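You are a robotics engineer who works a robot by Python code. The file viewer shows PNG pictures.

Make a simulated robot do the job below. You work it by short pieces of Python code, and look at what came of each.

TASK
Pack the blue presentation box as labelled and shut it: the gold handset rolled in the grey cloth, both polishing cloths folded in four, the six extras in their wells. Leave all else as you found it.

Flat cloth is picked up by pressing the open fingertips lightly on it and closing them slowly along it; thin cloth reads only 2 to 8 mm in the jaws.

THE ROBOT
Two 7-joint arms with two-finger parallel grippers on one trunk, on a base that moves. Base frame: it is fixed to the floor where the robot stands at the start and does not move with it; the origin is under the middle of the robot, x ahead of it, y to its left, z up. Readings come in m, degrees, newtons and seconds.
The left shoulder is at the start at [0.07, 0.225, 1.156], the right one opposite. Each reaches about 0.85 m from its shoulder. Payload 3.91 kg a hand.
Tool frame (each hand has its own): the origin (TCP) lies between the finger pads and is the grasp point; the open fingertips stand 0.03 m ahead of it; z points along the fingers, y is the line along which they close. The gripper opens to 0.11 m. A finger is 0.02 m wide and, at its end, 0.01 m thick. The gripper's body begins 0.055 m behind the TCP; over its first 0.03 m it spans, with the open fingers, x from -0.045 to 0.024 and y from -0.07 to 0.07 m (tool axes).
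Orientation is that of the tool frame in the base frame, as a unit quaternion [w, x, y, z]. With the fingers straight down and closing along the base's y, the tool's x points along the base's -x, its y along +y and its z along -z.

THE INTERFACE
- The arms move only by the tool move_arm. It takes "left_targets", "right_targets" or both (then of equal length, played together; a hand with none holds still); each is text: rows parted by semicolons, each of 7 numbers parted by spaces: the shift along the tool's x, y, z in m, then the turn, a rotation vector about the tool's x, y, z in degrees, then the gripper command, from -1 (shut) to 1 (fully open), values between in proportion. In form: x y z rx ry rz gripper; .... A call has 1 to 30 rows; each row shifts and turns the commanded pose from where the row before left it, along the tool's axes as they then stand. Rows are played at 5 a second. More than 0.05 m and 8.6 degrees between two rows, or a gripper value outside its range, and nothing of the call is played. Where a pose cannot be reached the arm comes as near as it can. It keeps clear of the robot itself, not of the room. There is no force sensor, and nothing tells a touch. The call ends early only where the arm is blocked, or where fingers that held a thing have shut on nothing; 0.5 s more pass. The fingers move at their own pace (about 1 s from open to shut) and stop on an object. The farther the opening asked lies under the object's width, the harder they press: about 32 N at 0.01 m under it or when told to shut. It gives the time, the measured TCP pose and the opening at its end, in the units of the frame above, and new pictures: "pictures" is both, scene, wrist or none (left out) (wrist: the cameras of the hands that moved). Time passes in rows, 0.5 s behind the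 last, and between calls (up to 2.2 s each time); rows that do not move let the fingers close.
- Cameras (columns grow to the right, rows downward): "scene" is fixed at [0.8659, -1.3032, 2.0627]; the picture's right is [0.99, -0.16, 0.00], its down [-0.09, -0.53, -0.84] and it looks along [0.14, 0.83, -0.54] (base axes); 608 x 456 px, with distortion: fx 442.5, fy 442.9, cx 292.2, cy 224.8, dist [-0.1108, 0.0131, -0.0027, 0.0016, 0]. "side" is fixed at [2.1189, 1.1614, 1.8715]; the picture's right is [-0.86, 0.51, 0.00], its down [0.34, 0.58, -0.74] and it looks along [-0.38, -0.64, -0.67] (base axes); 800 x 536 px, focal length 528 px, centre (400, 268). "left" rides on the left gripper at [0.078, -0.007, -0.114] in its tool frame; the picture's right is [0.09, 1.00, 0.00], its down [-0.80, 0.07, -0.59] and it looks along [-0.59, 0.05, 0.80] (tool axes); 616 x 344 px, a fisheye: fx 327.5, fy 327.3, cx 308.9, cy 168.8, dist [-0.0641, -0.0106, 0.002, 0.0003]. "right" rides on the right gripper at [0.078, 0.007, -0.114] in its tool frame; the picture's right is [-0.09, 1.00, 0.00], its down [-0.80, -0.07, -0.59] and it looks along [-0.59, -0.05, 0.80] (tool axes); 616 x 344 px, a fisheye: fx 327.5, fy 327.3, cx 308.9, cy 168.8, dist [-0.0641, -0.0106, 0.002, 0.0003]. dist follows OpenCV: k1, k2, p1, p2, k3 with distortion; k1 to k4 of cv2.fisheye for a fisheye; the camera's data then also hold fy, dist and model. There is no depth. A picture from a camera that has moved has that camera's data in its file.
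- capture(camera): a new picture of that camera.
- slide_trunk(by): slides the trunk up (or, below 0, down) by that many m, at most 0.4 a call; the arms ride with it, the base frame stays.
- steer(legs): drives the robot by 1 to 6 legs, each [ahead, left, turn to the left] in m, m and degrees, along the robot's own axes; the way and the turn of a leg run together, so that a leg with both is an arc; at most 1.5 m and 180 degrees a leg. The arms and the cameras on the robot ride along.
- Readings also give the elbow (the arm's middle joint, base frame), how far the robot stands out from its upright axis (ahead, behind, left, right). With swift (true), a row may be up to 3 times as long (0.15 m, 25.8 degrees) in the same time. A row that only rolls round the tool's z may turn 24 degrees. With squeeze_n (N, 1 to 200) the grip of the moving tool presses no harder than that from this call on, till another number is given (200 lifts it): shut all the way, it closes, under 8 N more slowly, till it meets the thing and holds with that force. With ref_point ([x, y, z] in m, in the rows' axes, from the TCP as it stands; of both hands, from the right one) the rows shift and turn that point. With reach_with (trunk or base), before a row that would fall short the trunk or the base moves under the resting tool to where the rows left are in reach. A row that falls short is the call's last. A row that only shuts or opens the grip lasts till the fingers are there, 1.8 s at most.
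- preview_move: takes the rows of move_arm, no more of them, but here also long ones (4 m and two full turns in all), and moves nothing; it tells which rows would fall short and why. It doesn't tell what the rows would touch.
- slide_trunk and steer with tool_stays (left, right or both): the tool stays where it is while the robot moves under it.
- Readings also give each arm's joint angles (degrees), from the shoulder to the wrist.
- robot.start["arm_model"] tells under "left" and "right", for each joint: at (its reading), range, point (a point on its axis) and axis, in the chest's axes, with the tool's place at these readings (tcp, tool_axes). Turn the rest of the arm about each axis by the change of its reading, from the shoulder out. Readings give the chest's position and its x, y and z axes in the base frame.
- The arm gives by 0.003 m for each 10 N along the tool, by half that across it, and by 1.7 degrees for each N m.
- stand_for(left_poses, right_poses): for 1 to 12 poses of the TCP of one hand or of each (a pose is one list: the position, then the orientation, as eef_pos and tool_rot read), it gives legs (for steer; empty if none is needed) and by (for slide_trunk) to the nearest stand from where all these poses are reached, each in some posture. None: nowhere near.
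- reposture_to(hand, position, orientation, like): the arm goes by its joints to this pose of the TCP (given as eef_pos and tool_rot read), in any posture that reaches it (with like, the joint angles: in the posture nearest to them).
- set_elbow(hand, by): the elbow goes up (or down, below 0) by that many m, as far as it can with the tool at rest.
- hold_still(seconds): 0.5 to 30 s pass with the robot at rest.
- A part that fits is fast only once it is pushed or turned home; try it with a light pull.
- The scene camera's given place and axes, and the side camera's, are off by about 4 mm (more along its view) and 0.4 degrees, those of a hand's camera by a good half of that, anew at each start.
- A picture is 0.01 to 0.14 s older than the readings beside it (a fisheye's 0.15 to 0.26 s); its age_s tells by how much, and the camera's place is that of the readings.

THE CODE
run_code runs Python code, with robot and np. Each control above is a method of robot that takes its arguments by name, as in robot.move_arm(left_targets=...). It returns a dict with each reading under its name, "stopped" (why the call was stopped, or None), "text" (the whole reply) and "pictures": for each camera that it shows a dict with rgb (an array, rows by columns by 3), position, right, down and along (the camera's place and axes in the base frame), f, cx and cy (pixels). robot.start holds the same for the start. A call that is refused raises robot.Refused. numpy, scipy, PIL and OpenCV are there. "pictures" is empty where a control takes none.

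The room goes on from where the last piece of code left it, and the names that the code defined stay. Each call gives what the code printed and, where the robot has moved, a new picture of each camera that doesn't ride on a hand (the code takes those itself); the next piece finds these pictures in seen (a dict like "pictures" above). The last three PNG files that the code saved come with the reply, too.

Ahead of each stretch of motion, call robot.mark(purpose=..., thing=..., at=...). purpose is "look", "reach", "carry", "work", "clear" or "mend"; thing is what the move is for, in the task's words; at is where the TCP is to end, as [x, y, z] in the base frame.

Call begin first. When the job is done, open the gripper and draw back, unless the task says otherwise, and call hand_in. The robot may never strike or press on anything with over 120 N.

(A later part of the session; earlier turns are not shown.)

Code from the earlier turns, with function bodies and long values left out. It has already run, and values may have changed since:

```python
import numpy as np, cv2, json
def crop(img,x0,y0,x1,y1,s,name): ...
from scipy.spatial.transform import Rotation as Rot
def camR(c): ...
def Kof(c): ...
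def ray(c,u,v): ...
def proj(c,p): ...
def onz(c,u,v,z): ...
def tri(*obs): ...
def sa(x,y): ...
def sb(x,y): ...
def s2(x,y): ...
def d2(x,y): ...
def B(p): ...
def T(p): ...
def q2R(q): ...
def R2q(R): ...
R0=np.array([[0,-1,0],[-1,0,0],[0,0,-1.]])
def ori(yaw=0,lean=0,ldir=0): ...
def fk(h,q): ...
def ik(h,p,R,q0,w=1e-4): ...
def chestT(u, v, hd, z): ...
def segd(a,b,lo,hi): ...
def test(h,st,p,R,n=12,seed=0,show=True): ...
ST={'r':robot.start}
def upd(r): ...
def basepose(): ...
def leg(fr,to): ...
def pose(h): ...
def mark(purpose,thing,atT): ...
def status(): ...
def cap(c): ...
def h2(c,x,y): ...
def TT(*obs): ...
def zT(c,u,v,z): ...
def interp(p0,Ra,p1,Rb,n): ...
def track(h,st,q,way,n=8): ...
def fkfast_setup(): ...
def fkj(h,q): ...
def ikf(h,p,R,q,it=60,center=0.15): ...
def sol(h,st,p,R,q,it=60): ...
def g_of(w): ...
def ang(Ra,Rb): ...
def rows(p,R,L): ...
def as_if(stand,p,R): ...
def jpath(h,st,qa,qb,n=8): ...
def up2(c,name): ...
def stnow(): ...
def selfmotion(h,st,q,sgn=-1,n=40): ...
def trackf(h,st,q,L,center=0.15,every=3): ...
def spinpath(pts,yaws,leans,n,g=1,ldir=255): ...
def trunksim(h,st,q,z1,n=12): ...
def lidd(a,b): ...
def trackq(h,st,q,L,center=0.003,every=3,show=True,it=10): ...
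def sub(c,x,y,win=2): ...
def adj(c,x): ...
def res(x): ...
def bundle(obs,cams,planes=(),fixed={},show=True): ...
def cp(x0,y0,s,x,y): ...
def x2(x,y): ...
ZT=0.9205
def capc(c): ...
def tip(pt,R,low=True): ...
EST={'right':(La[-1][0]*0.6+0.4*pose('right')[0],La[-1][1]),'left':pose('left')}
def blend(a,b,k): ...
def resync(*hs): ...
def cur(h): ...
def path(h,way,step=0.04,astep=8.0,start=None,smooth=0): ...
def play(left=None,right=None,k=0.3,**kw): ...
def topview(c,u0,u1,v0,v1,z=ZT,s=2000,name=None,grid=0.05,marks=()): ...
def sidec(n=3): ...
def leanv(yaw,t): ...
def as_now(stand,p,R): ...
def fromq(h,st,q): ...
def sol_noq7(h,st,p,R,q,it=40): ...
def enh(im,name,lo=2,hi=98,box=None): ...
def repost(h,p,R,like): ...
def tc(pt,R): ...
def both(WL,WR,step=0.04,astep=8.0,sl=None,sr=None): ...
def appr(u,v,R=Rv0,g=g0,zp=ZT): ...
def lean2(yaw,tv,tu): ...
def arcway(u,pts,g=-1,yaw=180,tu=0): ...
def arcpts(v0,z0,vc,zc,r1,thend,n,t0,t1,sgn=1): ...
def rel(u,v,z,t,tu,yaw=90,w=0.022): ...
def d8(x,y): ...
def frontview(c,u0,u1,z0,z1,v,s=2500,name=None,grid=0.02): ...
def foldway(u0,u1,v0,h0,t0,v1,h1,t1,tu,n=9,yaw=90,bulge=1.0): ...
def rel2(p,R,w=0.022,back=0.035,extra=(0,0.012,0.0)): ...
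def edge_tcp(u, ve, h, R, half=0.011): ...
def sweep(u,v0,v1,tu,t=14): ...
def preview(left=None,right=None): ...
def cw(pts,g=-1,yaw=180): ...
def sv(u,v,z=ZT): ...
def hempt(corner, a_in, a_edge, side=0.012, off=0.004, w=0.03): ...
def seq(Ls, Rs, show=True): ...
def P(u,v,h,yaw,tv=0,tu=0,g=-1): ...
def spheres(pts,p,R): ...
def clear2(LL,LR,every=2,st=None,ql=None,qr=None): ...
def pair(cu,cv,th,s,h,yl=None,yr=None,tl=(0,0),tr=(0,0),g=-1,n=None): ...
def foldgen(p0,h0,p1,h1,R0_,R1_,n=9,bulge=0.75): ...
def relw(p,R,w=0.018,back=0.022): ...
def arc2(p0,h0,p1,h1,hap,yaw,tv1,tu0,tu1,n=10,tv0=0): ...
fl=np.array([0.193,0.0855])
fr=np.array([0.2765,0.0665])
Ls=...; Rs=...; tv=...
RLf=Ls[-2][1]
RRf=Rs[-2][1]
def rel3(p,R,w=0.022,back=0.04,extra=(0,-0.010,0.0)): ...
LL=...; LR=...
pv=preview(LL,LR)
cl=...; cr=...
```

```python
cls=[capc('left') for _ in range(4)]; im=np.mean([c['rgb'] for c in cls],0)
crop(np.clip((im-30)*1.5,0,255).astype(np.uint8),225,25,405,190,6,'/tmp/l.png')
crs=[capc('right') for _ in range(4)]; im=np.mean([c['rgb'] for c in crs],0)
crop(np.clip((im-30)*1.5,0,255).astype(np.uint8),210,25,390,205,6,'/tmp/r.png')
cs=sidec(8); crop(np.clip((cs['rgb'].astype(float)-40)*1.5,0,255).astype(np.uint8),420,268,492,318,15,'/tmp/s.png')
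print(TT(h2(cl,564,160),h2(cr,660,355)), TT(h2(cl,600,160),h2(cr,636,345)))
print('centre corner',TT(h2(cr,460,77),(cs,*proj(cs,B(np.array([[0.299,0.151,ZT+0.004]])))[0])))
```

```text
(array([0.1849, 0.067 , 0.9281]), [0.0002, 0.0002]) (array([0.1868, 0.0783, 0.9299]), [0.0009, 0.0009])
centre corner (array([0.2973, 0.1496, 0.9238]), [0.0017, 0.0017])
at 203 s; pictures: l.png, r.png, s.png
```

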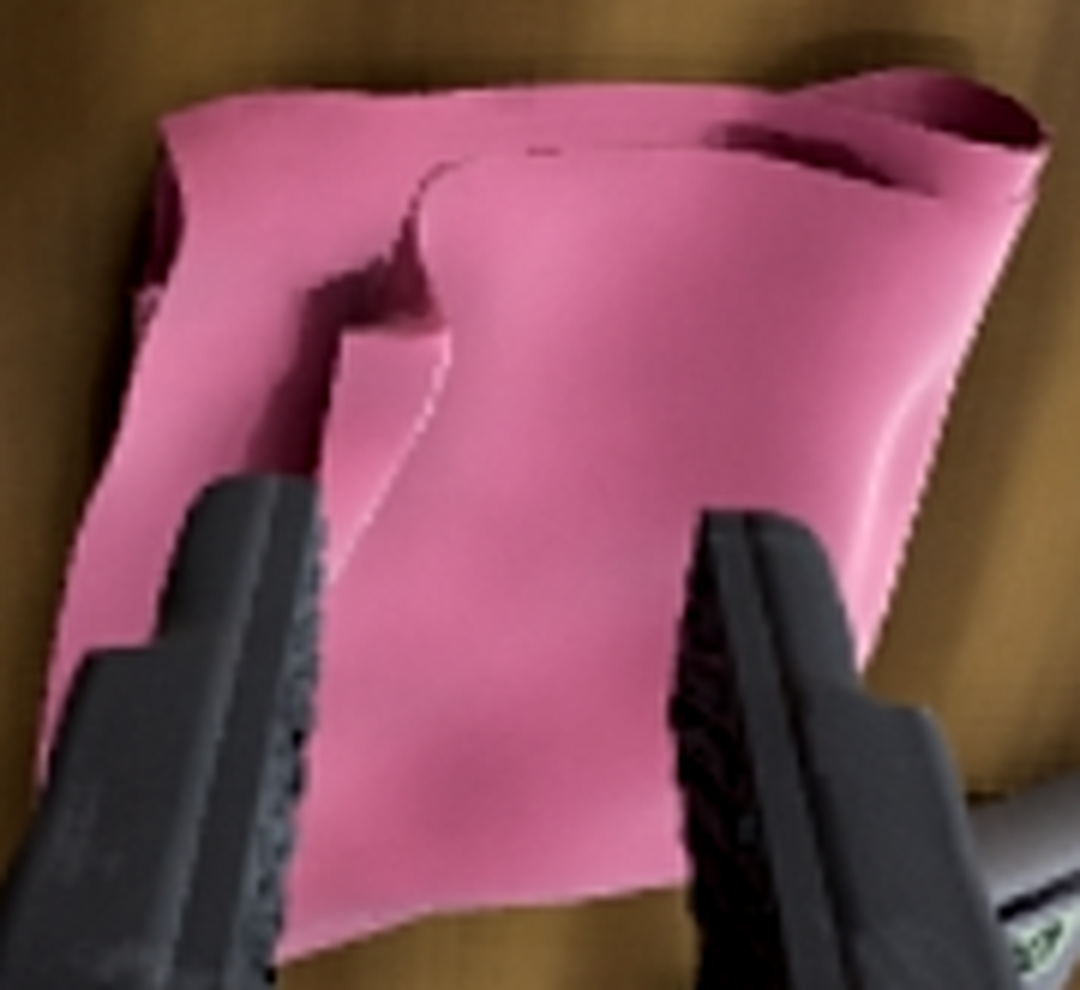

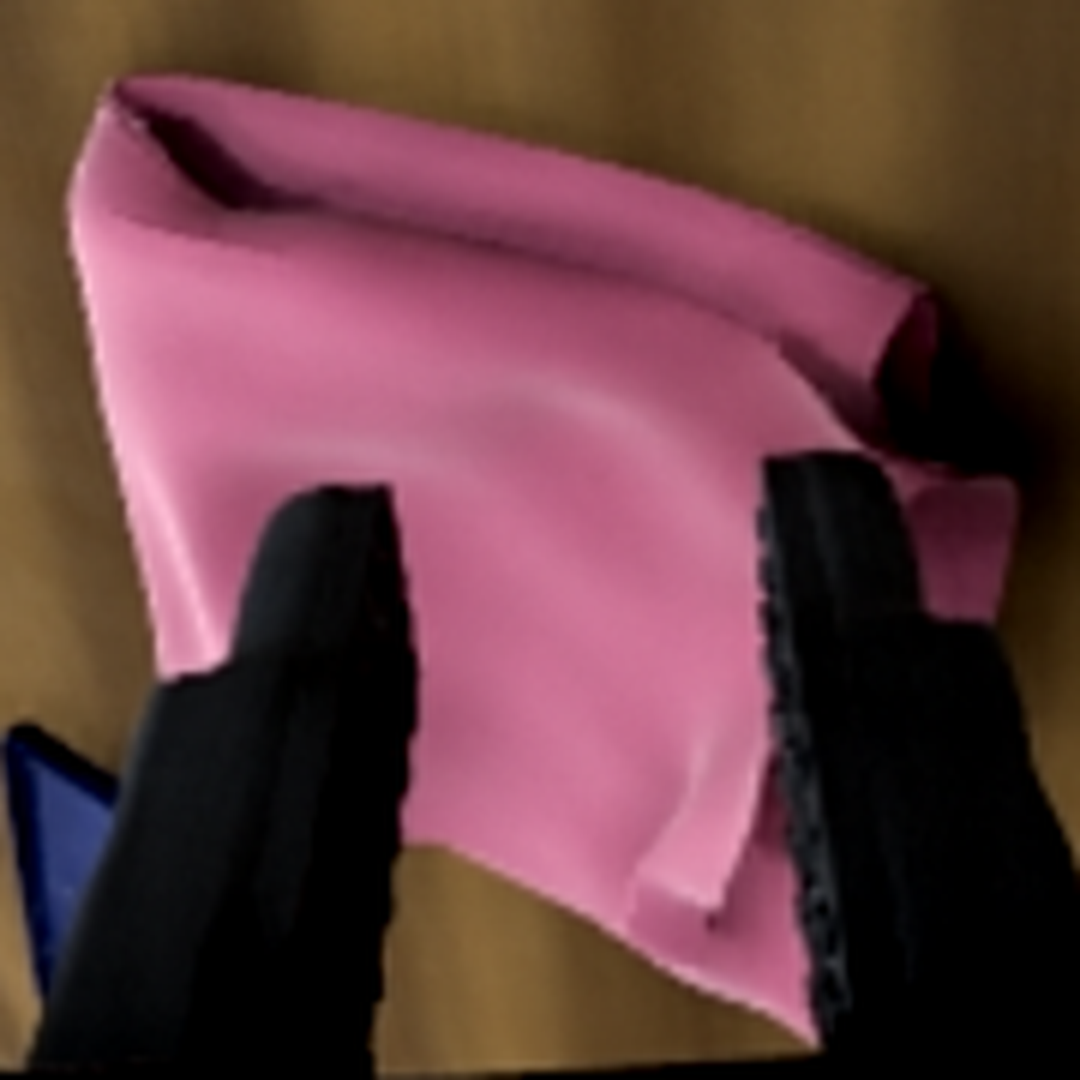

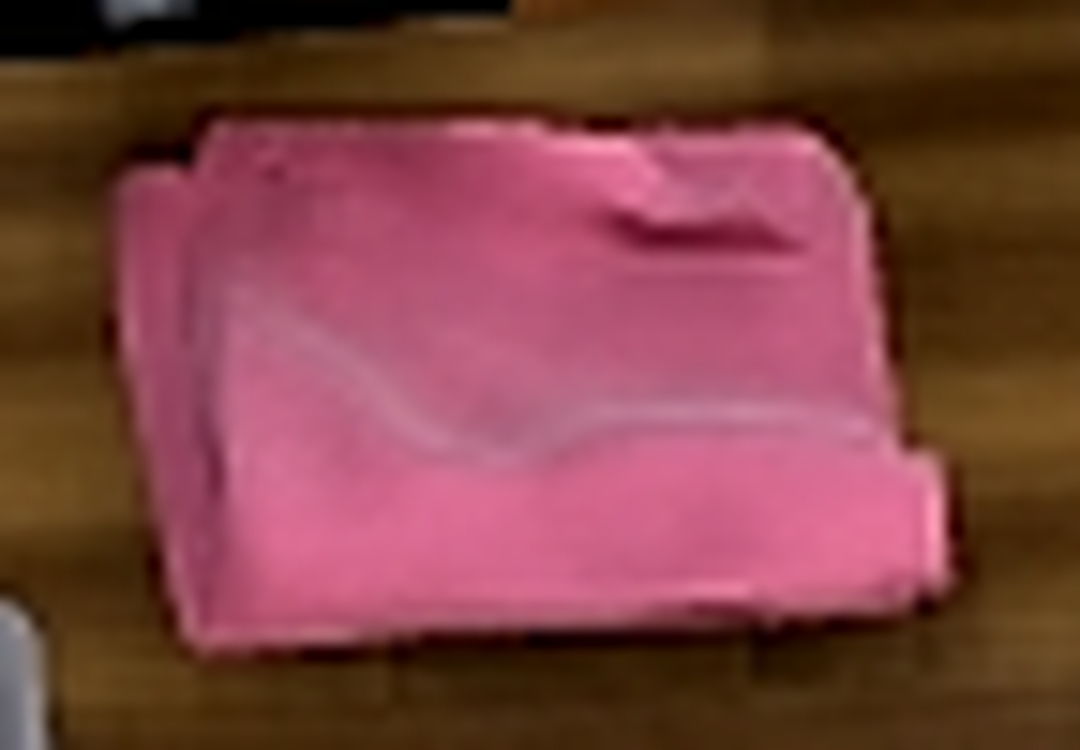

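```python
def leand(yaw,t,az):
    """wrist leans t deg toward azimuth az (deg from +u)"""
    Rz=Rot.from_euler('z',yaw,degrees=True).as_matrix()@R0
    ax=np.array([-np.sin(np.radians(az)),np.cos(np.radians(az)),0])
    return Rot.from_rotvec(ax*np.radians(t)).as_matrix()@Rz
def Q(u,v,z,yaw,t=0,az=0,g=-1,n=None):
    R=leand(yaw,t,az); w=(tc([u,v,z],R),R,g); return w+(n,) if n else w
print(np.allclose(leand(90,10,0),lean2(90,0,10)),np.allclose(leand(90,10,90),lean2(90,10,0)))
g=g_of(0.037); pc=np.array([0.2975,0.150])-0.0135*np.array([np.cos(np.radians(41)),np.sin(np.radians(41))])
Rs=[Q(*pc,ZT+0.045,41,0,0,g),Q(*pc,ZT+0.0012,41,0,0,g,4),(None,None,None,1)]
Ls=[Q(0.08,0.20,ZT+0.11,215,0,0,g_of(0.031))]
LL=path('left',Ls); LR=path('right',Rs)
ql,qr=clear2(LL,LR,every=2); pv=preview(LL,LR); print(qr.round())
FL=0.9268
def laypts(fin,z0,L=0.15,az=45,t1=14,yaw=45,hend=0.012):
    d=np.array([np.cos(np.radians(az)),np.sin(np.radians(az))]); W=[]
    for s,h,f in [(-0.012,0.152,0),(0.012,0.138,0.1),(0.038,0.123,0.25),(0.066,0.103,0.4),(0.094,0.078,0.6),(0.118,0.052,0.8),(0.137,0.028,0.95),(0.15,None,1)]:
        p=np.array(fin)+d*(s-0.15)*L/0.15; W.append(Q(*p,z0+(hend if h is None else h*L/0.15),yaw,t1*f,az,-1,1))
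    return W
fin=np.array([0.661,0.183])-0.027*np.array([0.707,0.707])
C=[Q(pc[0]-0.015,pc[1]-0.013,ZT+0.06,41),Q(pc[0]-0.02,pc[1]-0.03,ZT+0.17,41),Q(0.40,0.06,1.125,45),Q(0.49,0.035,1.115,45)]+laypts(fin,FL)
LC=path('right',C,start=LR[-1])
_=trackq('right',stnow(),qr,LC,center=0.04,it=14,every=2)
```

```text
True True
0 [0.16 0.06 1.01] [0.29 0.05 1.  ] gap 0.054 (30, 14) e 0.000 0.005 q5 -62 -84 shelf 0.28
2 [0.14 0.1  1.02] [0.29 0.07 1.  ] gap 0.072 (30, 18) e 0.000 0.000 q5 -57 -83 shelf 0.25
4 [0.12 0.14 1.04] [0.29 0.1  1.  ] gap 0.083 (30, 23) e 0.000 0.000 q5 -60 -82 shelf 0.25
6 [0.09 0.18 1.05] [0.29 0.13 1.  ] gap 0.087 (30, 27) e 0.000 0.000 q5 -65 -80 shelf 0.26
8 [0.08 0.2  1.06] [0.29 0.14 0.98] gap 0.088 (30, 31) e 0.000 0.000 q5 -69 -77 shelf 0.27
10 [0.08 0.2  1.06] [0.29 0.14 0.96] gap 0.094 (31, 2) e 0.000 0.000 q5 -69 -74 shelf 0.27
12 [0.08 0.2  1.06] [0.29 0.14 0.95] gap 0.095 (30, 2) e 0.000 0.000 q5 -69 -72 shelf 0.27
min gap 0.054
every row is in reach
[  89.   30. -108.  100.  -72.   -4.  120.]
0 [0.28 0.13 0.98] 0.000 [  92.   29. -106.  104.  -75.   -2.  123.] [0.54 0.04 1.32] shelf 0.27 lid 0.33
2 [0.27 0.12 1.05] 0.000 [ 101.   29. -104.  110.  -79.    6.  129.] [0.54 0.04 1.36] shelf 0.25 lid 0.35
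4 [0.27 0.11 1.12] 0.000 [ 113.   30. -103.  114.  -81.   18.  132.] [0.54 0.02 1.42] shelf 0.25 lid 0.38
6 [0.33 0.09 1.14] 0.000 [ 121.   43. -107.  124.  -81.   21.  127.] [ 0.6  -0.02  1.43] shelf 0.19 lid 0.36
8 [0.4  0.06 1.16] 0.001 [ 132.   56. -114.  132.  -84.   25.  117.] [ 0.65 -0.09  1.43] shelf 0.14 lid 0.36
10 [0.46 0.04 1.15] 0.008 [ 148.   67. -132.  134.  -84.   23.  106.] [ 0.68 -0.15  1.42] shelf 0.11 lid 0.36
12 [0.51 0.04 1.13] 0.025 [ 159.   74. -147.  132.  -84.   18.   95.] [ 0.7  -0.18  1.4 ] shelf 0.10 lid 0.35
14 [0.54 0.07 1.09] 0.014 [ 150.   77. -147.  122.  -84.   12.   84.] [ 0.7  -0.17  1.38] shelf 0.10 lid 0.31
16 [0.58 0.11 1.06] 0.000 [ 133.   73. -139.  105.  -81.   14.   73.] [ 0.69 -0.14  1.37] shelf 0.11 lid 0.26
18 [0.62 0.15 1.01] 0.000 [ 115.   65. -135.   84.  -75.   22.   61.] [ 0.68 -0.09  1.36] shelf 0.13 lid 0.20
20 [0.65 0.17 0.97] 0.000 [ 102.   57. -131.   68.  -72.   29.   54.] [ 0.65 -0.05  1.34] shelf 0.16 lid 0.16
at 203 s; pictures: scene, side
```

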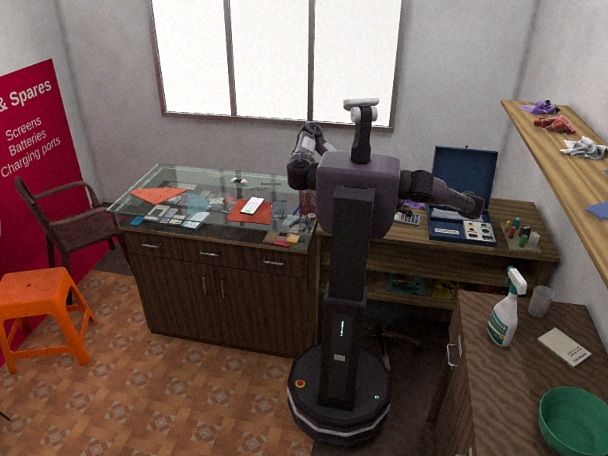

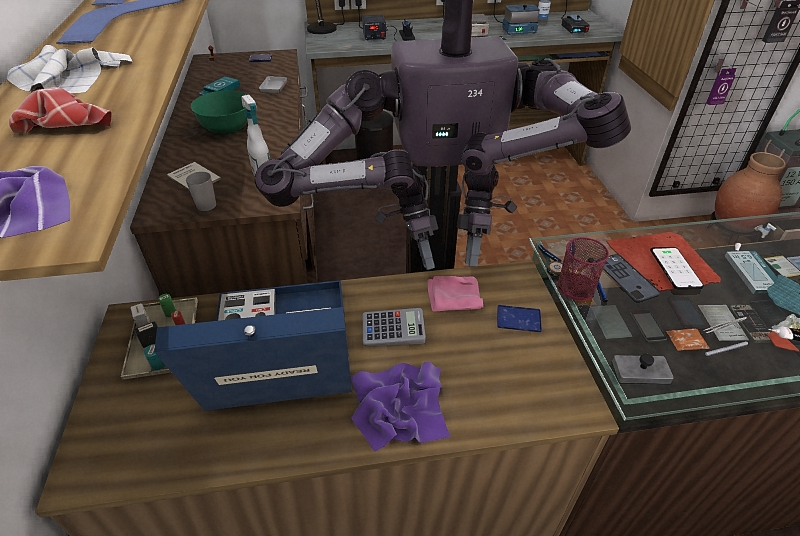

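```python
Rc41=Rs[0][1]
mark('reach','pink polishing cloth: closed corner of the packet',LR[-1][0])
r=play(LL,LR,k=0)
cr=capc('right'); up2(cr,'/tmp/r.png')
cs=sidec(4); crop(np.clip(cs['rgb']*1.3,0,255).astype(np.uint8),400,250,500,330,10,'/tmp/s.png')
```

```text
left at [0.0795 0.1999 1.0609] err [-0.0005 -0.0001  0.0004] 0.2deg w 0.032 q [ 117   22 -124   97  -64   21   18] elb [-0.14  0.03  1.43]
right at [0.2861 0.1417 0.9531] err [-0.0012  0.0006  0.0014] 0.2deg w 0.0355 q [  92   29 -112  102  -70   -2  122] elb [0.54 0.05 1.32]
at 206 s; pictures: scene, side, r.png, s.png
```

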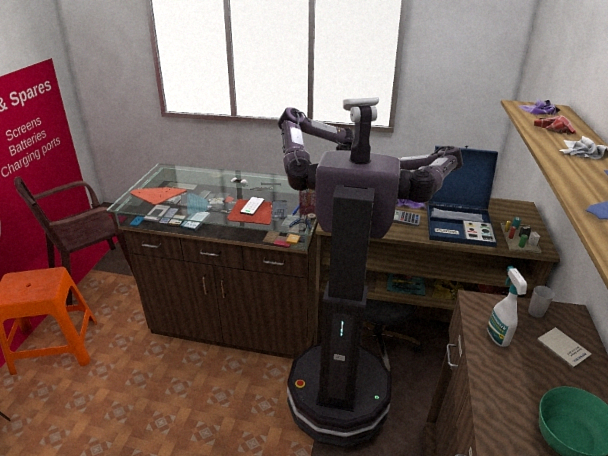

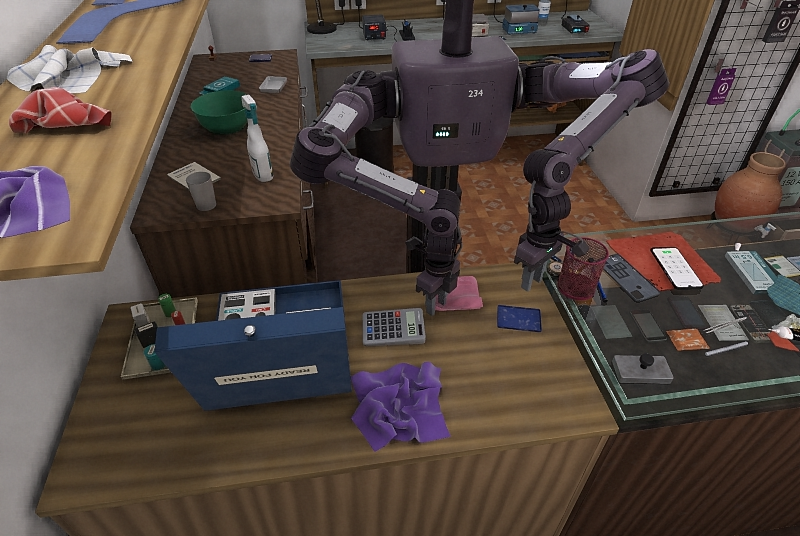

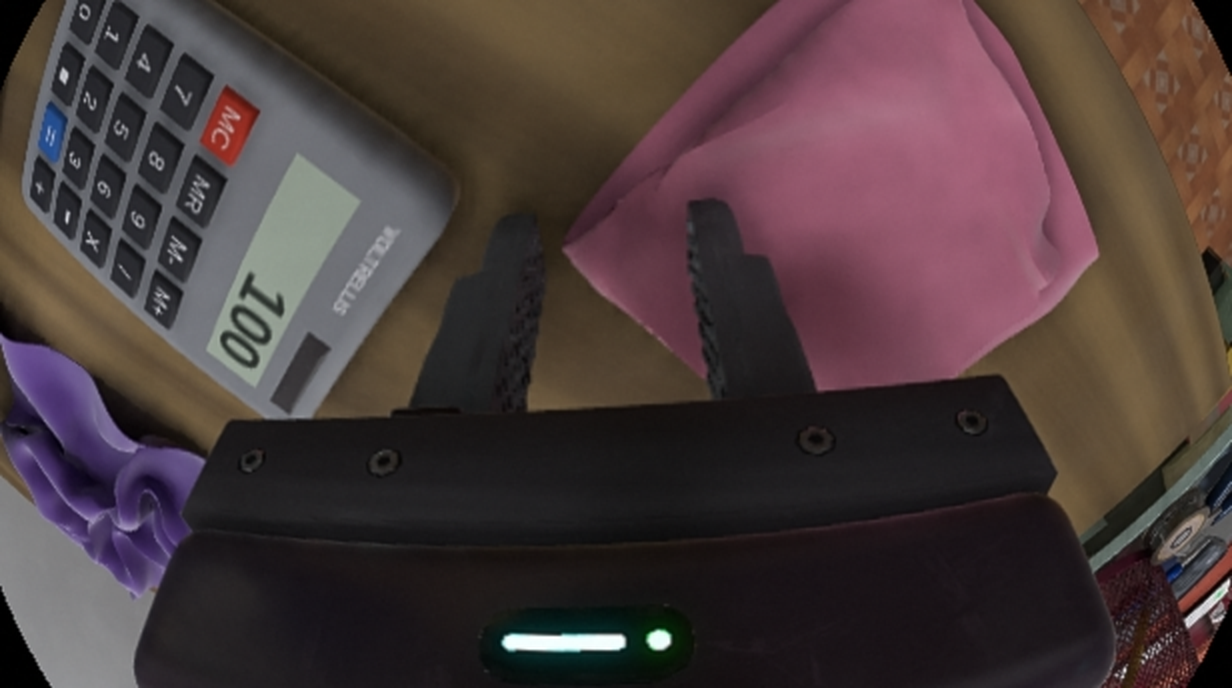

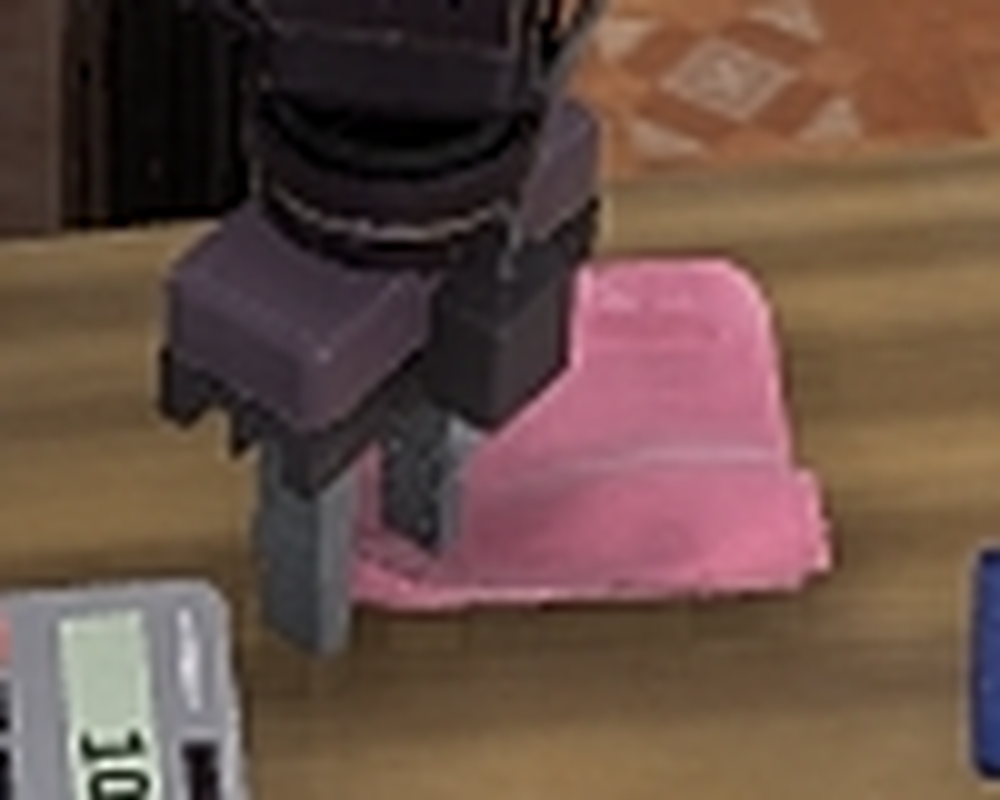

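```python
d41=np.array([np.cos(np.radians(41)),np.sin(np.radians(41)),0])
pR0=EST['right'][0]-d41*0.011
LR=path('right',[(pR0,Rc41,-1,7),(pR0,Rc41,-1,2)])
mark('work','pink polishing cloth: pinch the packet at its closed corner',pR0)
r=play(right=LR,k=0)
cr=capc('right'); up2(cr,'/tmp/r.png')
cs=sidec(4); crop(np.clip(cs['rgb']*1.3,0,255).astype(np.uint8),400,250,500,330,10,'/tmp/s.png')
```

```text
right at [0.2775 0.1341 0.9541] err [-0.0015  0.0002  0.0024] 0.5deg w 0.0023 q [  92   28 -111  103  -70   -3  124] elb [0.53 0.05 1.32]
at 208 s; pictures: scene, side, r.png, s.png
```

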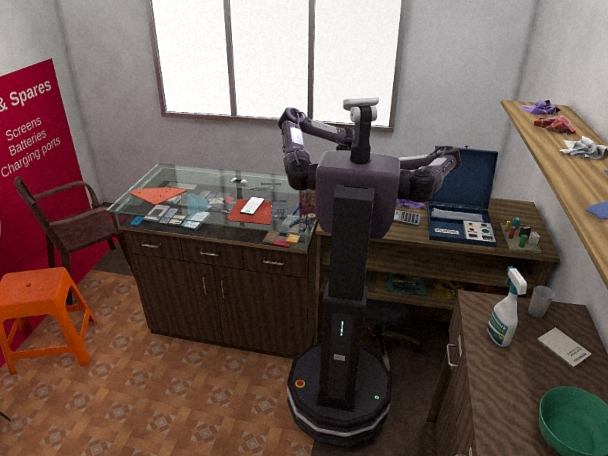

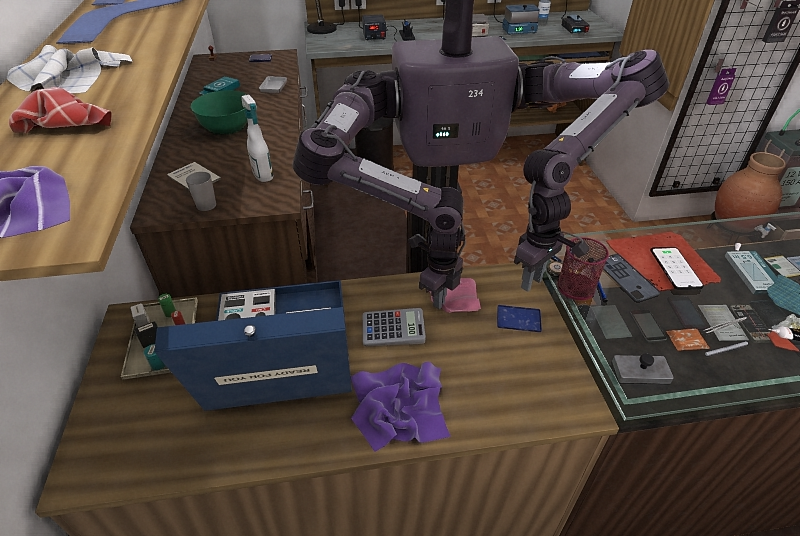

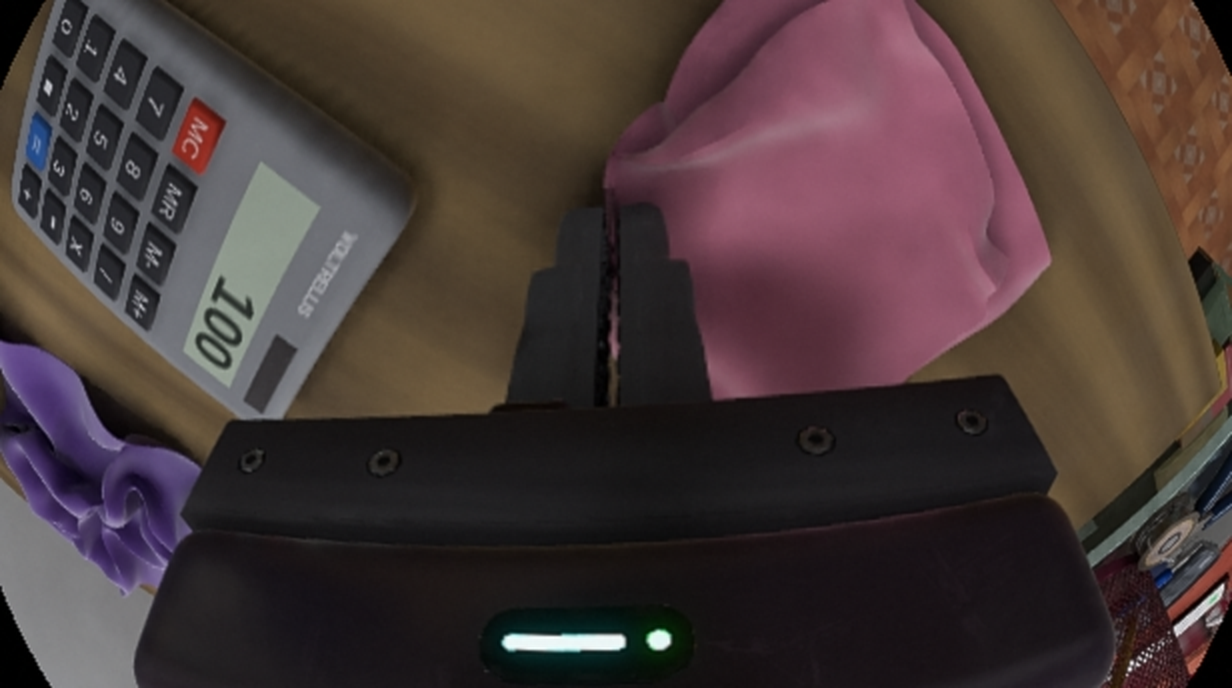

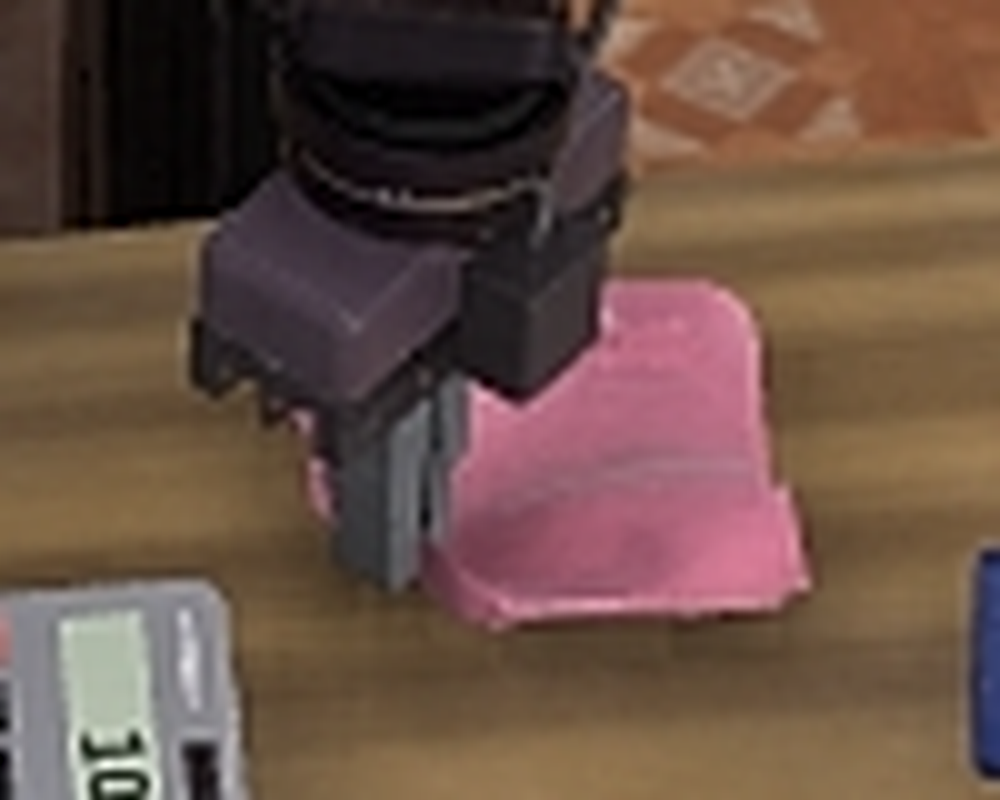

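```python
pc=pR0[:2].copy()
LR=path('right',[Q(pc[0]-0.001,pc[1]-0.001,ZT+0.025,41,0,0,-1,2),Q(pc[0]-0.008,pc[1]-0.008,ZT+0.065,41,3,30,-1,2),(None,None,None,1)])
mark('carry','pink polishing cloth: to the CLOTHS compartment',[0.645,0.165,0.97])
r=play(right=LR,k=0.3)
cr=capc('right'); up2(cr,'/tmp/r.png')
cs=sidec(4); crop(np.clip(cs['rgb']*1.3,0,255).astype(np.uint8),400,240,500,330,10,'/tmp/s.png')
```

```text
right at [0.2713 0.1264 1.0158] err [-0.0011 -0.0003  0.0003] 0.3deg w 0.0023 q [ 103   30 -111  110  -70    7  128] elb [0.54 0.04 1.37]
at 210 s; pictures: scene, side, r.png, s.png
```

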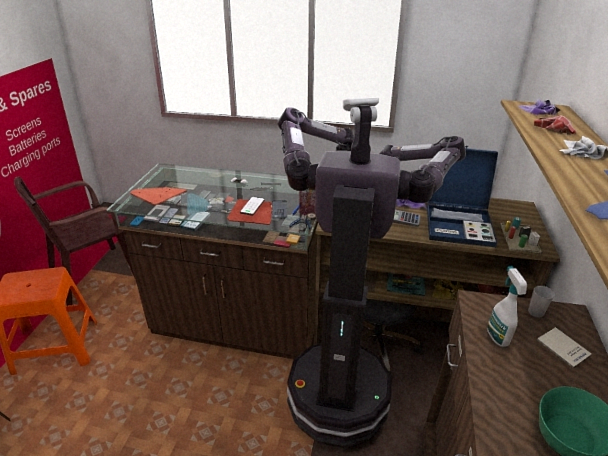

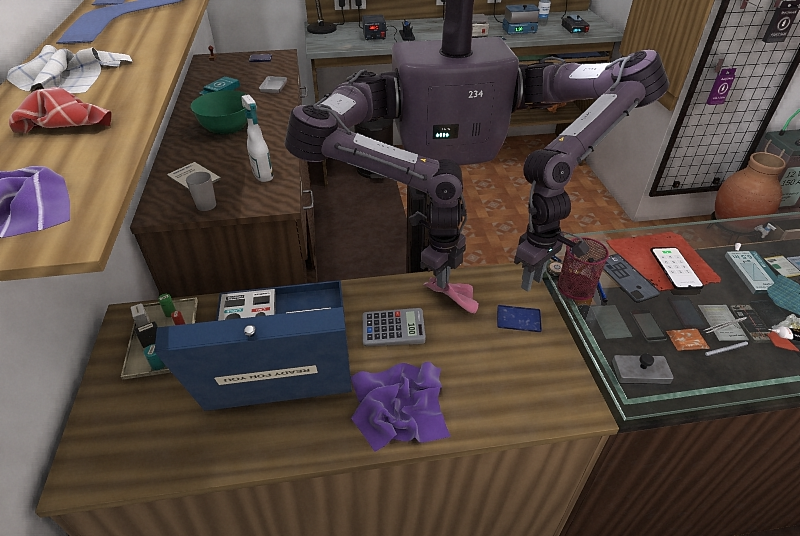

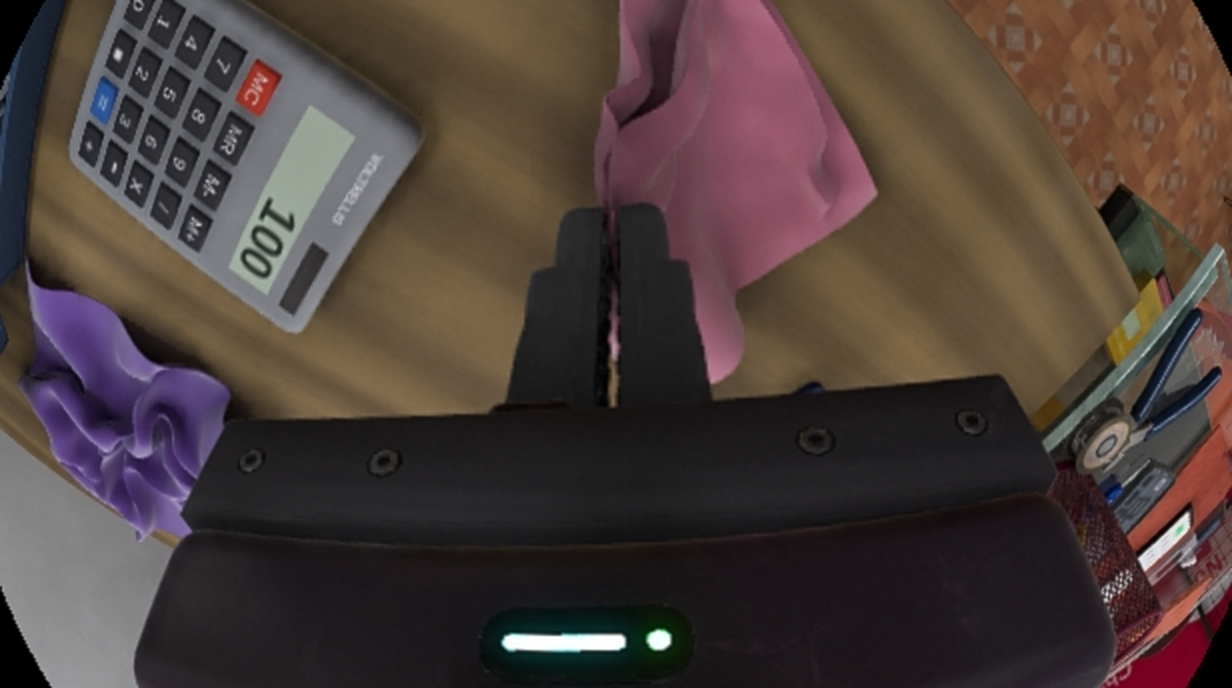

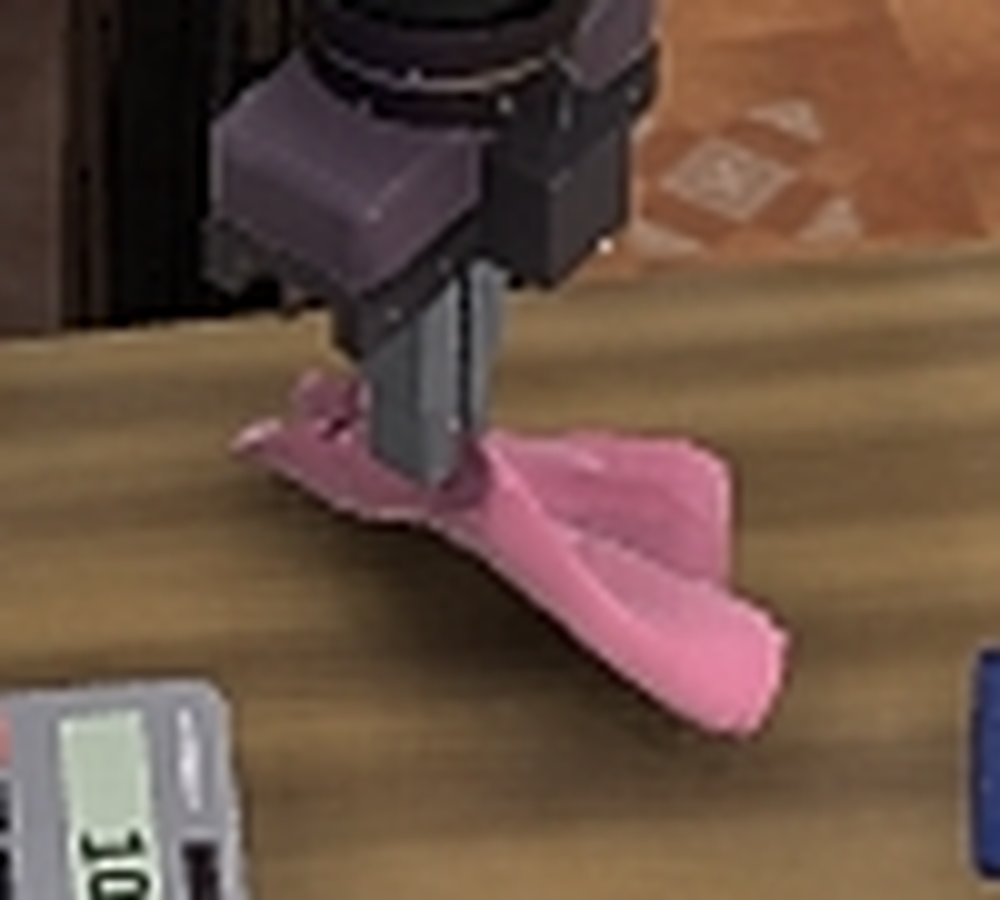

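```python
C1=[Q(0.275,0.10,1.06,42,7,20),Q(0.32,0.075,1.105,44,11,20),Q(0.39,0.058,1.112,45,14,20),Q(0.46,0.042,1.11,45,16,20),(None,None,None,1)]
LR=path('right',C1,step=0.035)
def laypts(fin,z0,L=0.15,az=45,t0=16,t1=16,yaw=45,hend=0.012,az0=20):
    d=np.array([np.cos(np.radians(az)),np.sin(np.radians(az))]); W=[]
    for s,h,f in [(-0.012,0.152,0),(0.012,0.138,0.1),(0.038,0.123,0.25),(0.066,0.103,0.4),(0.094,0.078,0.6),(0.118,0.052,0.8),(0.137,0.028,0.95),(0.15,None,1)]:
        p=np.array(fin)+d*(s-0.15)*L/0.15; W.append(Q(*p,z0+(hend if h is None else h*L/0.15),yaw,t0+(t1-t0)*f,az0+(az-az0)*f,-1,1))
    return W
LC=path('right',[Q(0.50,0.036,1.10,45,16,20)]+laypts(fin,FL),start=LR[-1])
_=trackq('right',stnow(),ST['r']['right_joint angles'],LR+LC,center=0.04,it=14,every=2)
pv=preview(right=LR+LC)
if 'every row' in pv['text']:
    r=play(right=LR,k=0.5)
    cr=capc('right'); up2(cr,'/tmp/r.png')
    cs=sidec(4); crop(np.clip(cs['rgb']*1.3,0,255).astype(np.uint8),310,210,430,330,8,'/tmp/s.png')
    crop(cap('scene')['rgb'],370,140,500,260,8,'/tmp/c.png')
```

```text
0 [0.27 0.12 1.04] 0.000 [ 105.   32. -110.  112.  -71.   10.  128.] [0.55 0.03 1.38] shelf 0.24 lid 0.34
2 [0.28 0.1  1.09] 0.000 [ 111.   37. -107.  118.  -73.   16.  129.] [0.57 0.01 1.4 ] shelf 0.21 lid 0.36
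4 [0.33 0.08 1.13] 0.000 [ 118.   51. -106.  125.  -76.   25.  123.] [ 0.63 -0.04  1.41] shelf 0.16 lid 0.35
6 [0.37 0.07 1.14] 0.000 [ 122.   61. -108.  128.  -79.   27.  114.] [ 0.66 -0.09  1.39] shelf 0.13 lid 0.34
8 [0.42 0.06 1.14] 0.000 [ 124.   71. -110.  128.  -84.   28.  103.] [ 0.69 -0.13  1.37] shelf 0.11 lid 0.34
10 [0.47 0.04 1.14] 0.024 [ 136.   79. -123.  127.  -84.   29.   92.] [ 0.7  -0.17  1.36] shelf 0.11 lid 0.34
12 [0.49 0.04 1.13] 0.031 [ 146.   81. -133.  125.  -84.   28.   88.] [ 0.7  -0.18  1.36] shelf 0.11 lid 0.33
14 [0.54 0.05 1.11] 0.041 [ 149.   85. -142.  118.  -84.   23.   76.] [ 0.71 -0.19  1.34] shelf 0.12 lid 0.31
16 [0.57 0.09 1.08] 0.002 [ 138.   77. -141.  105.  -84.   24.   69.] [ 0.7  -0.16  1.36] shelf 0.11 lid 0.28
18 [0.61 0.13 1.03] 0.000 [ 121.   67. -137.   88.  -78.   27.   61.] [ 0.68 -0.11  1.37] shelf 0.12 lid 0.22
20 [0.64 0.16 0.98] 0.000 [ 106.   58. -133.   71.  -74.   31.   55.] [ 0.66 -0.06  1.35] shelf 0.15 lid 0.17
21 [0.65 0.17 0.97] 0.000 [ 101.   55. -132.   65.  -73.   32.   52.] [ 0.65 -0.05  1.34] shelf 0.16 lid 0.16
right hand would fall short: row 13, 14 (row 13: joint 3, 5 at its end (1 is at the shoulder); short by 0.012 m and 0.0 degrees; another posture of the arm reaches the last pose; with reach_with the robot looks for a place from which the rows are in reach)
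at 210 s; pictures: scene, side
```

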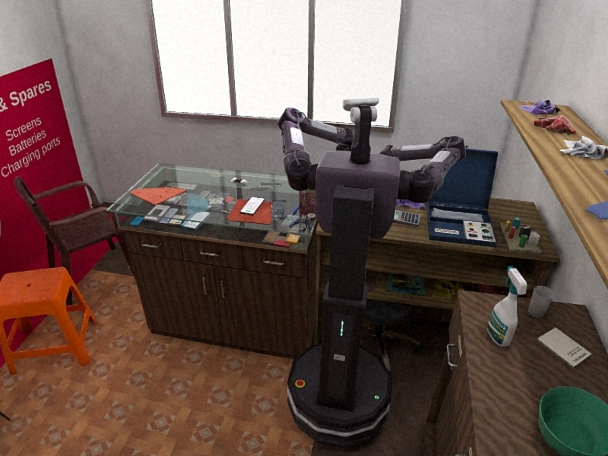

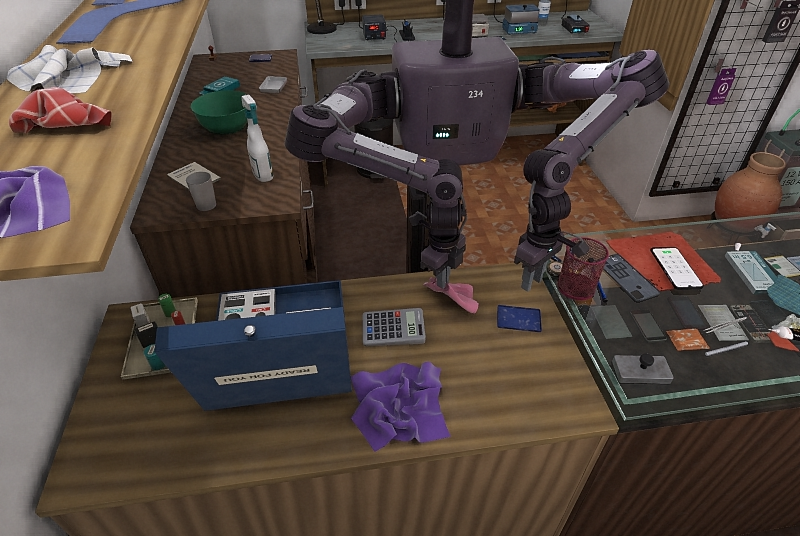

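```python
def evalpath(h,L,q=None,st=None):
    o=trackq(h,st or stnow(),q if q is not None else ST['r'][h+'_joint angles'],L,center=0.04,it=14,show=False)
    qs=np.array([x[0] for x in o]); e=max(x[1] for x in o)
    sh=min(min(segd(x[2][a],x[2][b],np.array([.787,-2,1.425]),np.array([1.2,.5,1.45])) for a,b in((1,3),(3,4))) for x in o)
    return e,qs.min(0).round(),qs.max(0).round(),sh,o[-1][0]
def carry(t,az0,t1=12):
    C1=[Q(0.275,0.10,1.055,42,t*0.4,az0),Q(0.32,0.078,1.10,44,t*0.7,az0),Q(0.39,0.06,1.108,45,t,az0),Q(0.46,0.045,1.106,45,t,az0),(None,None,None,1)]
    LR=path('right',C1,step=0.035)
    W=[Q(0.497,0.038,1.095,45,t,az0)]; d=np.array([0.7071,0.7071])
    a=np.array([np.cos(np.radians(az0)),np.sin(np.radians(az0))])*t; b=d*t1
    for s,h,f in [(-0.012,0.152,0),(0.012,0.138,0.05),(0.038,0.123,0.2),(0.066,0.103,0.4),(0.094,0.078,0.6),(0.118,0.052,0.8),(0.137,0.028,0.95),(0.15,0.012,1)]:
        p=fin+d*(s-0.15); c=a+(b-a)*f; W.append(Q(*p,FL+h,45,np.linalg.norm(c),np.degrees(np.arctan2(c[1],c[0])),-1,1))
    return LR,path('right',W,start=LR[-1])
for t in (8,15):
    for az0 in (-90,-60,-30,60,90,135):
        LR,LC=carry(t,az0); e,lo,hi,sh,_=evalpath('right',LR+LC); print(t,az0,'%.3f'%e,lo,hi,'%.3f'%sh)
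```

```text
8 -90 0.061 [ 101.   30. -134.   70.  -84.    2.   54.] [ 151.   90. -108.  141.  -72.   24.  136.] 0.100
8 -60 0.058 [  98.   31. -124.   69.  -84.    5.   53.] [ 142.   92. -107.  139.  -72.   22.  135.] 0.104
8 -30 0.057 [  99.   31. -124.   70.  -84.    9.   54.] [ 140.   91. -106.  136.  -71.   23.  133.] 0.106
8 60 0.022 [ 103.   30. -147.   71.  -84.   10.   56.] [ 152.   73. -108.  128.  -71.   28.  131.] 0.099
8 90 0.014 [ 103.   30. -147.   71.  -84.   11.   56.] [ 150.   68. -109.  127.  -71.   29.  131.] 0.104
8 135 0.008 [ 103.   28. -147.   71.  -84.   10.   56.] [ 150.   68. -109.  130.  -71.   28.  133.] 0.108
15 -90 0.061 [  93.   30. -122.   68.  -84.   -3.   51.] [ 142.   97. -103.  144.  -72.   18.  138.] 0.104
15 -60 0.034 [  89.   31. -110.   67.  -84.    5.   50.] [126. 100. -93. 144. -71.  16. 135.] 0.110
15 -30 0.033 [  89.   32. -110.   67.  -84.    8.   50.] [122.  98. -92. 138. -71.  17. 133.] 0.112
15 60 0.017 [ 103.   31. -147.   71.  -84.   11.   56.] [ 149.   68. -108.  122.  -71.   34.  129.] 0.104
15 90 0.009 [ 104.   29. -147.   71.  -84.   12.   56.] [ 146.   63. -109.  121.  -71.   36.  129.] 0.119
15 135 0.001 [ 104.   25. -147.   71.  -84.   11.   56.] [ 145.   63. -110.  127.  -71.   33.  132.] 0.120
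at 210 s; pictures: none, as the robot has not moved
```

```python
def carry(t,az0,t1=14,z0=FL,fin=fin):
    C1=[Q(0.275,0.105,1.05,42,t*0.35,az0),Q(0.32,0.088,1.092,44,t*0.65,az0),Q(0.39,0.075,1.10,45,t*0.9,az0),Q(0.455,0.062,1.10,45,t,az0),(None,None,None,1)]
    LR=path('right',C1,step=0.035)
    W=[Q(0.505,0.052,z0+0.163,45,t,az0)]; d=np.array([0.7071,0.7071])
    a=np.array([np.cos(np.radians(az0)),np.sin(np.radians(az0))])*t; b=d*t1
    for s,h,f in [(0.0,0.148,0),(0.02,0.135,0.05),(0.042,0.121,0.15),(0.068,0.102,0.35),(0.094,0.078,0.55),(0.118,0.052,0.8),(0.137,0.028,0.95),(0.15,0.012,1)]:
        p=fin+d*(s-0.15); c=a+(b-a)*f; W.append(Q(*p,z0+h,45,np.linalg.norm(c),np.degrees(np.arctan2(c[1],c[0])),-1,1))
    return LR,path('right',W,start=LR[-1])
for t in (20,27,33):
    for az0 in (45,60,75):
        LR,LC=carry(t,az0); e,lo,hi,sh,_=evalpath('right',LR+LC); print(t,az0,'%.3f'%e,lo,hi,'%.3f'%sh)
```

```text
20 45 0.016 [ 102.   32. -147.   68.  -84.   13.   54.] [ 145.   70. -108.  118.  -72.   36.  127.] 0.102
20 60 0.014 [ 103.   31. -147.   68.  -84.   13.   54.] [ 143.   64. -108.  115.  -71.   38.  127.] 0.112
20 75 0.013 [ 103.   30. -147.   68.  -84.   14.   54.] [ 142.   60. -109.  114.  -71.   39.  127.] 0.126
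27 45 0.018 [ 103.   33. -147.   68.  -84.   14.   54.] [ 142.   66. -108.  115.  -71.   42.  126.] 0.108
27 60 0.022 [ 103.   31. -147.   68.  -84.   14.   55.] [ 140.   59. -108.  112.  -71.   45.  126.] 0.126
27 75 0.025 [ 103.   30. -147.   68.  -84.   15.   55.] [ 138.   58. -109.  109.  -71.   47.  127.] 0.141
33 45 0.026 [ 103.   33. -147.   68.  -84.   14.   55.] [ 139.   63. -107.  113.  -71.   49.  126.] 0.116
33 60 0.037 [ 103.   32. -147.   68.  -84.   15.   55.] [ 136.   58. -108.  109.  -71.   52.  126.] 0.141
33 75 0.046 [ 104.   30. -147.   68.  -84.   16.   55.] [ 134.   58. -109.  108.  -70.   54.  126.] 0.145
at 210 s; pictures: none, as the robot has not moved
```

```python
st=stnow(); q0=ST['r']['right_joint angles']; p0,R0c=pose('right')
for dz in (0.04,0.06,0.09):
    for t,az0 in ((12,45),(18,60),(22,70)):
        LR,LC=carry(t,az0)
        W=[Q(0.32,0.088,1.092,44,t*0.55,az0),Q(0.39,0.075,1.10,45,t*0.9,az0),Q(0.455,0.062,1.10,45,t,az0)]
        L1=path('right',W,start=(p0+[0,0,dz],R0c,-1),step=0.035)
        e,lo,hi,sh,qe=evalpath('right',L1+LC,q0,(*st[:3],st[3]+dz)); print(dz,t,az0,'%.3f'%e,lo,hi,'%.3f'%sh)
```

```text
0.04 12 45 0.014 [  93.   34. -133.   63.  -84.   10.   53.] [ 130.   78. -110.  122.  -69.   27.  126.] 0.092
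0.04 18 60 0.005 [  94.   34. -139.   64.  -84.   12.   54.] [ 131.   69. -110.  117.  -68.   29.  125.] 0.101
0.04 22 70 0.002 [  95.   33. -142.   64.  -84.   13.   54.] [ 130.   62. -111.  114.  -68.   34.  125.] 0.118
0.06 12 45 0.009 [  88.   34. -124.   61.  -84.   10.   52.] [ 119.   79. -111.  122.  -69.   26.  126.] 0.089
0.06 18 60 0.005 [  89.   34. -132.   61.  -84.   11.   53.] [ 122.   71. -111.  117.  -67.   27.  125.] 0.099
0.06 22 70 0.002 [  90.   33. -137.   62.  -84.   12.   54.] [ 123.   64. -111.  113.  -66.   30.  125.] 0.114
0.09 12 45 0.000 [  81.   36. -118.   56.  -82.    9.   50.] [ 110.   79. -112.  121.  -67.   25.  124.] 0.086
0.09 18 60 0.000 [  83.   35. -123.   56.  -84.   11.   51.] [ 112.   72. -112.  115.  -66.   26.  123.] 0.097
0.09 22 70 0.000 [  84.   34. -129.   57.  -84.   13.   52.] [ 113.   65. -112.  112.  -64.   27.  123.] 0.112
at 210 s; pictures: none, as the robot has not moved
```

```python
mark('carry','pink polishing cloth: to the CLOTHS compartment',[0.645,0.165,0.97])
r=upd(robot.slide_trunk(by=0.05)); resync('left','right'); status()
t,az0=22,70
_,LC=carry(t,az0)
W=[Q(0.32,0.088,1.092,44,t*0.55,az0),Q(0.39,0.075,1.10,45,t*0.9,az0),Q(0.455,0.062,1.10,45,t,az0),(None,None,None,1)]
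LR=path('right',W,step=0.035)
pv=preview(right=LR+LC)
if 'every row' in pv['text']:
    r=play(right=LR,k=0.5)
    cr=capc('right'); up2(cr,'/tmp/r.png')
    cs=sidec(4); crop(np.clip(cs['rgb']*1.3,0,255).astype(np.uint8),310,210,430,330,8,'/tmp/s.png')
    crop(cap('scene')['rgb'],370,130,530,260,7,'/tmp/c.png')
```

```text
t 211.3 base [ 0.185 -0.295 90.2  ] chest z 1.3656
left [0.0795 0.2001 1.1101] z [-0.002 -0.001 -1.   ] x [-0.57  0.82  0.  ] w 0.032 q [116.6, 21.8, -124.1, 97.6, -63.6, 21.2, 18.0] elb [-0.14  0.03  1.48]
right [0.2718 0.1267 1.0651] z [-0.042 -0.029 -0.999] x [ 0.65 -0.76 -0.01] w 0.0023 q [102.3, 29.9, -111.3, 109.7, -70.2, 6.9, 128.2] elb [0.54 0.04 1.42]
every row is in reach
right at [0.4588 0.0726 1.1275] err [-0.      0.0001 -0.0003] 0.2deg w 0.0023 q [ 126   57 -132  113  -80   33   93] elb [ 0.65 -0.07  1.46]
at 214 s; pictures: scene, side, r.png, s.png, c.png
```

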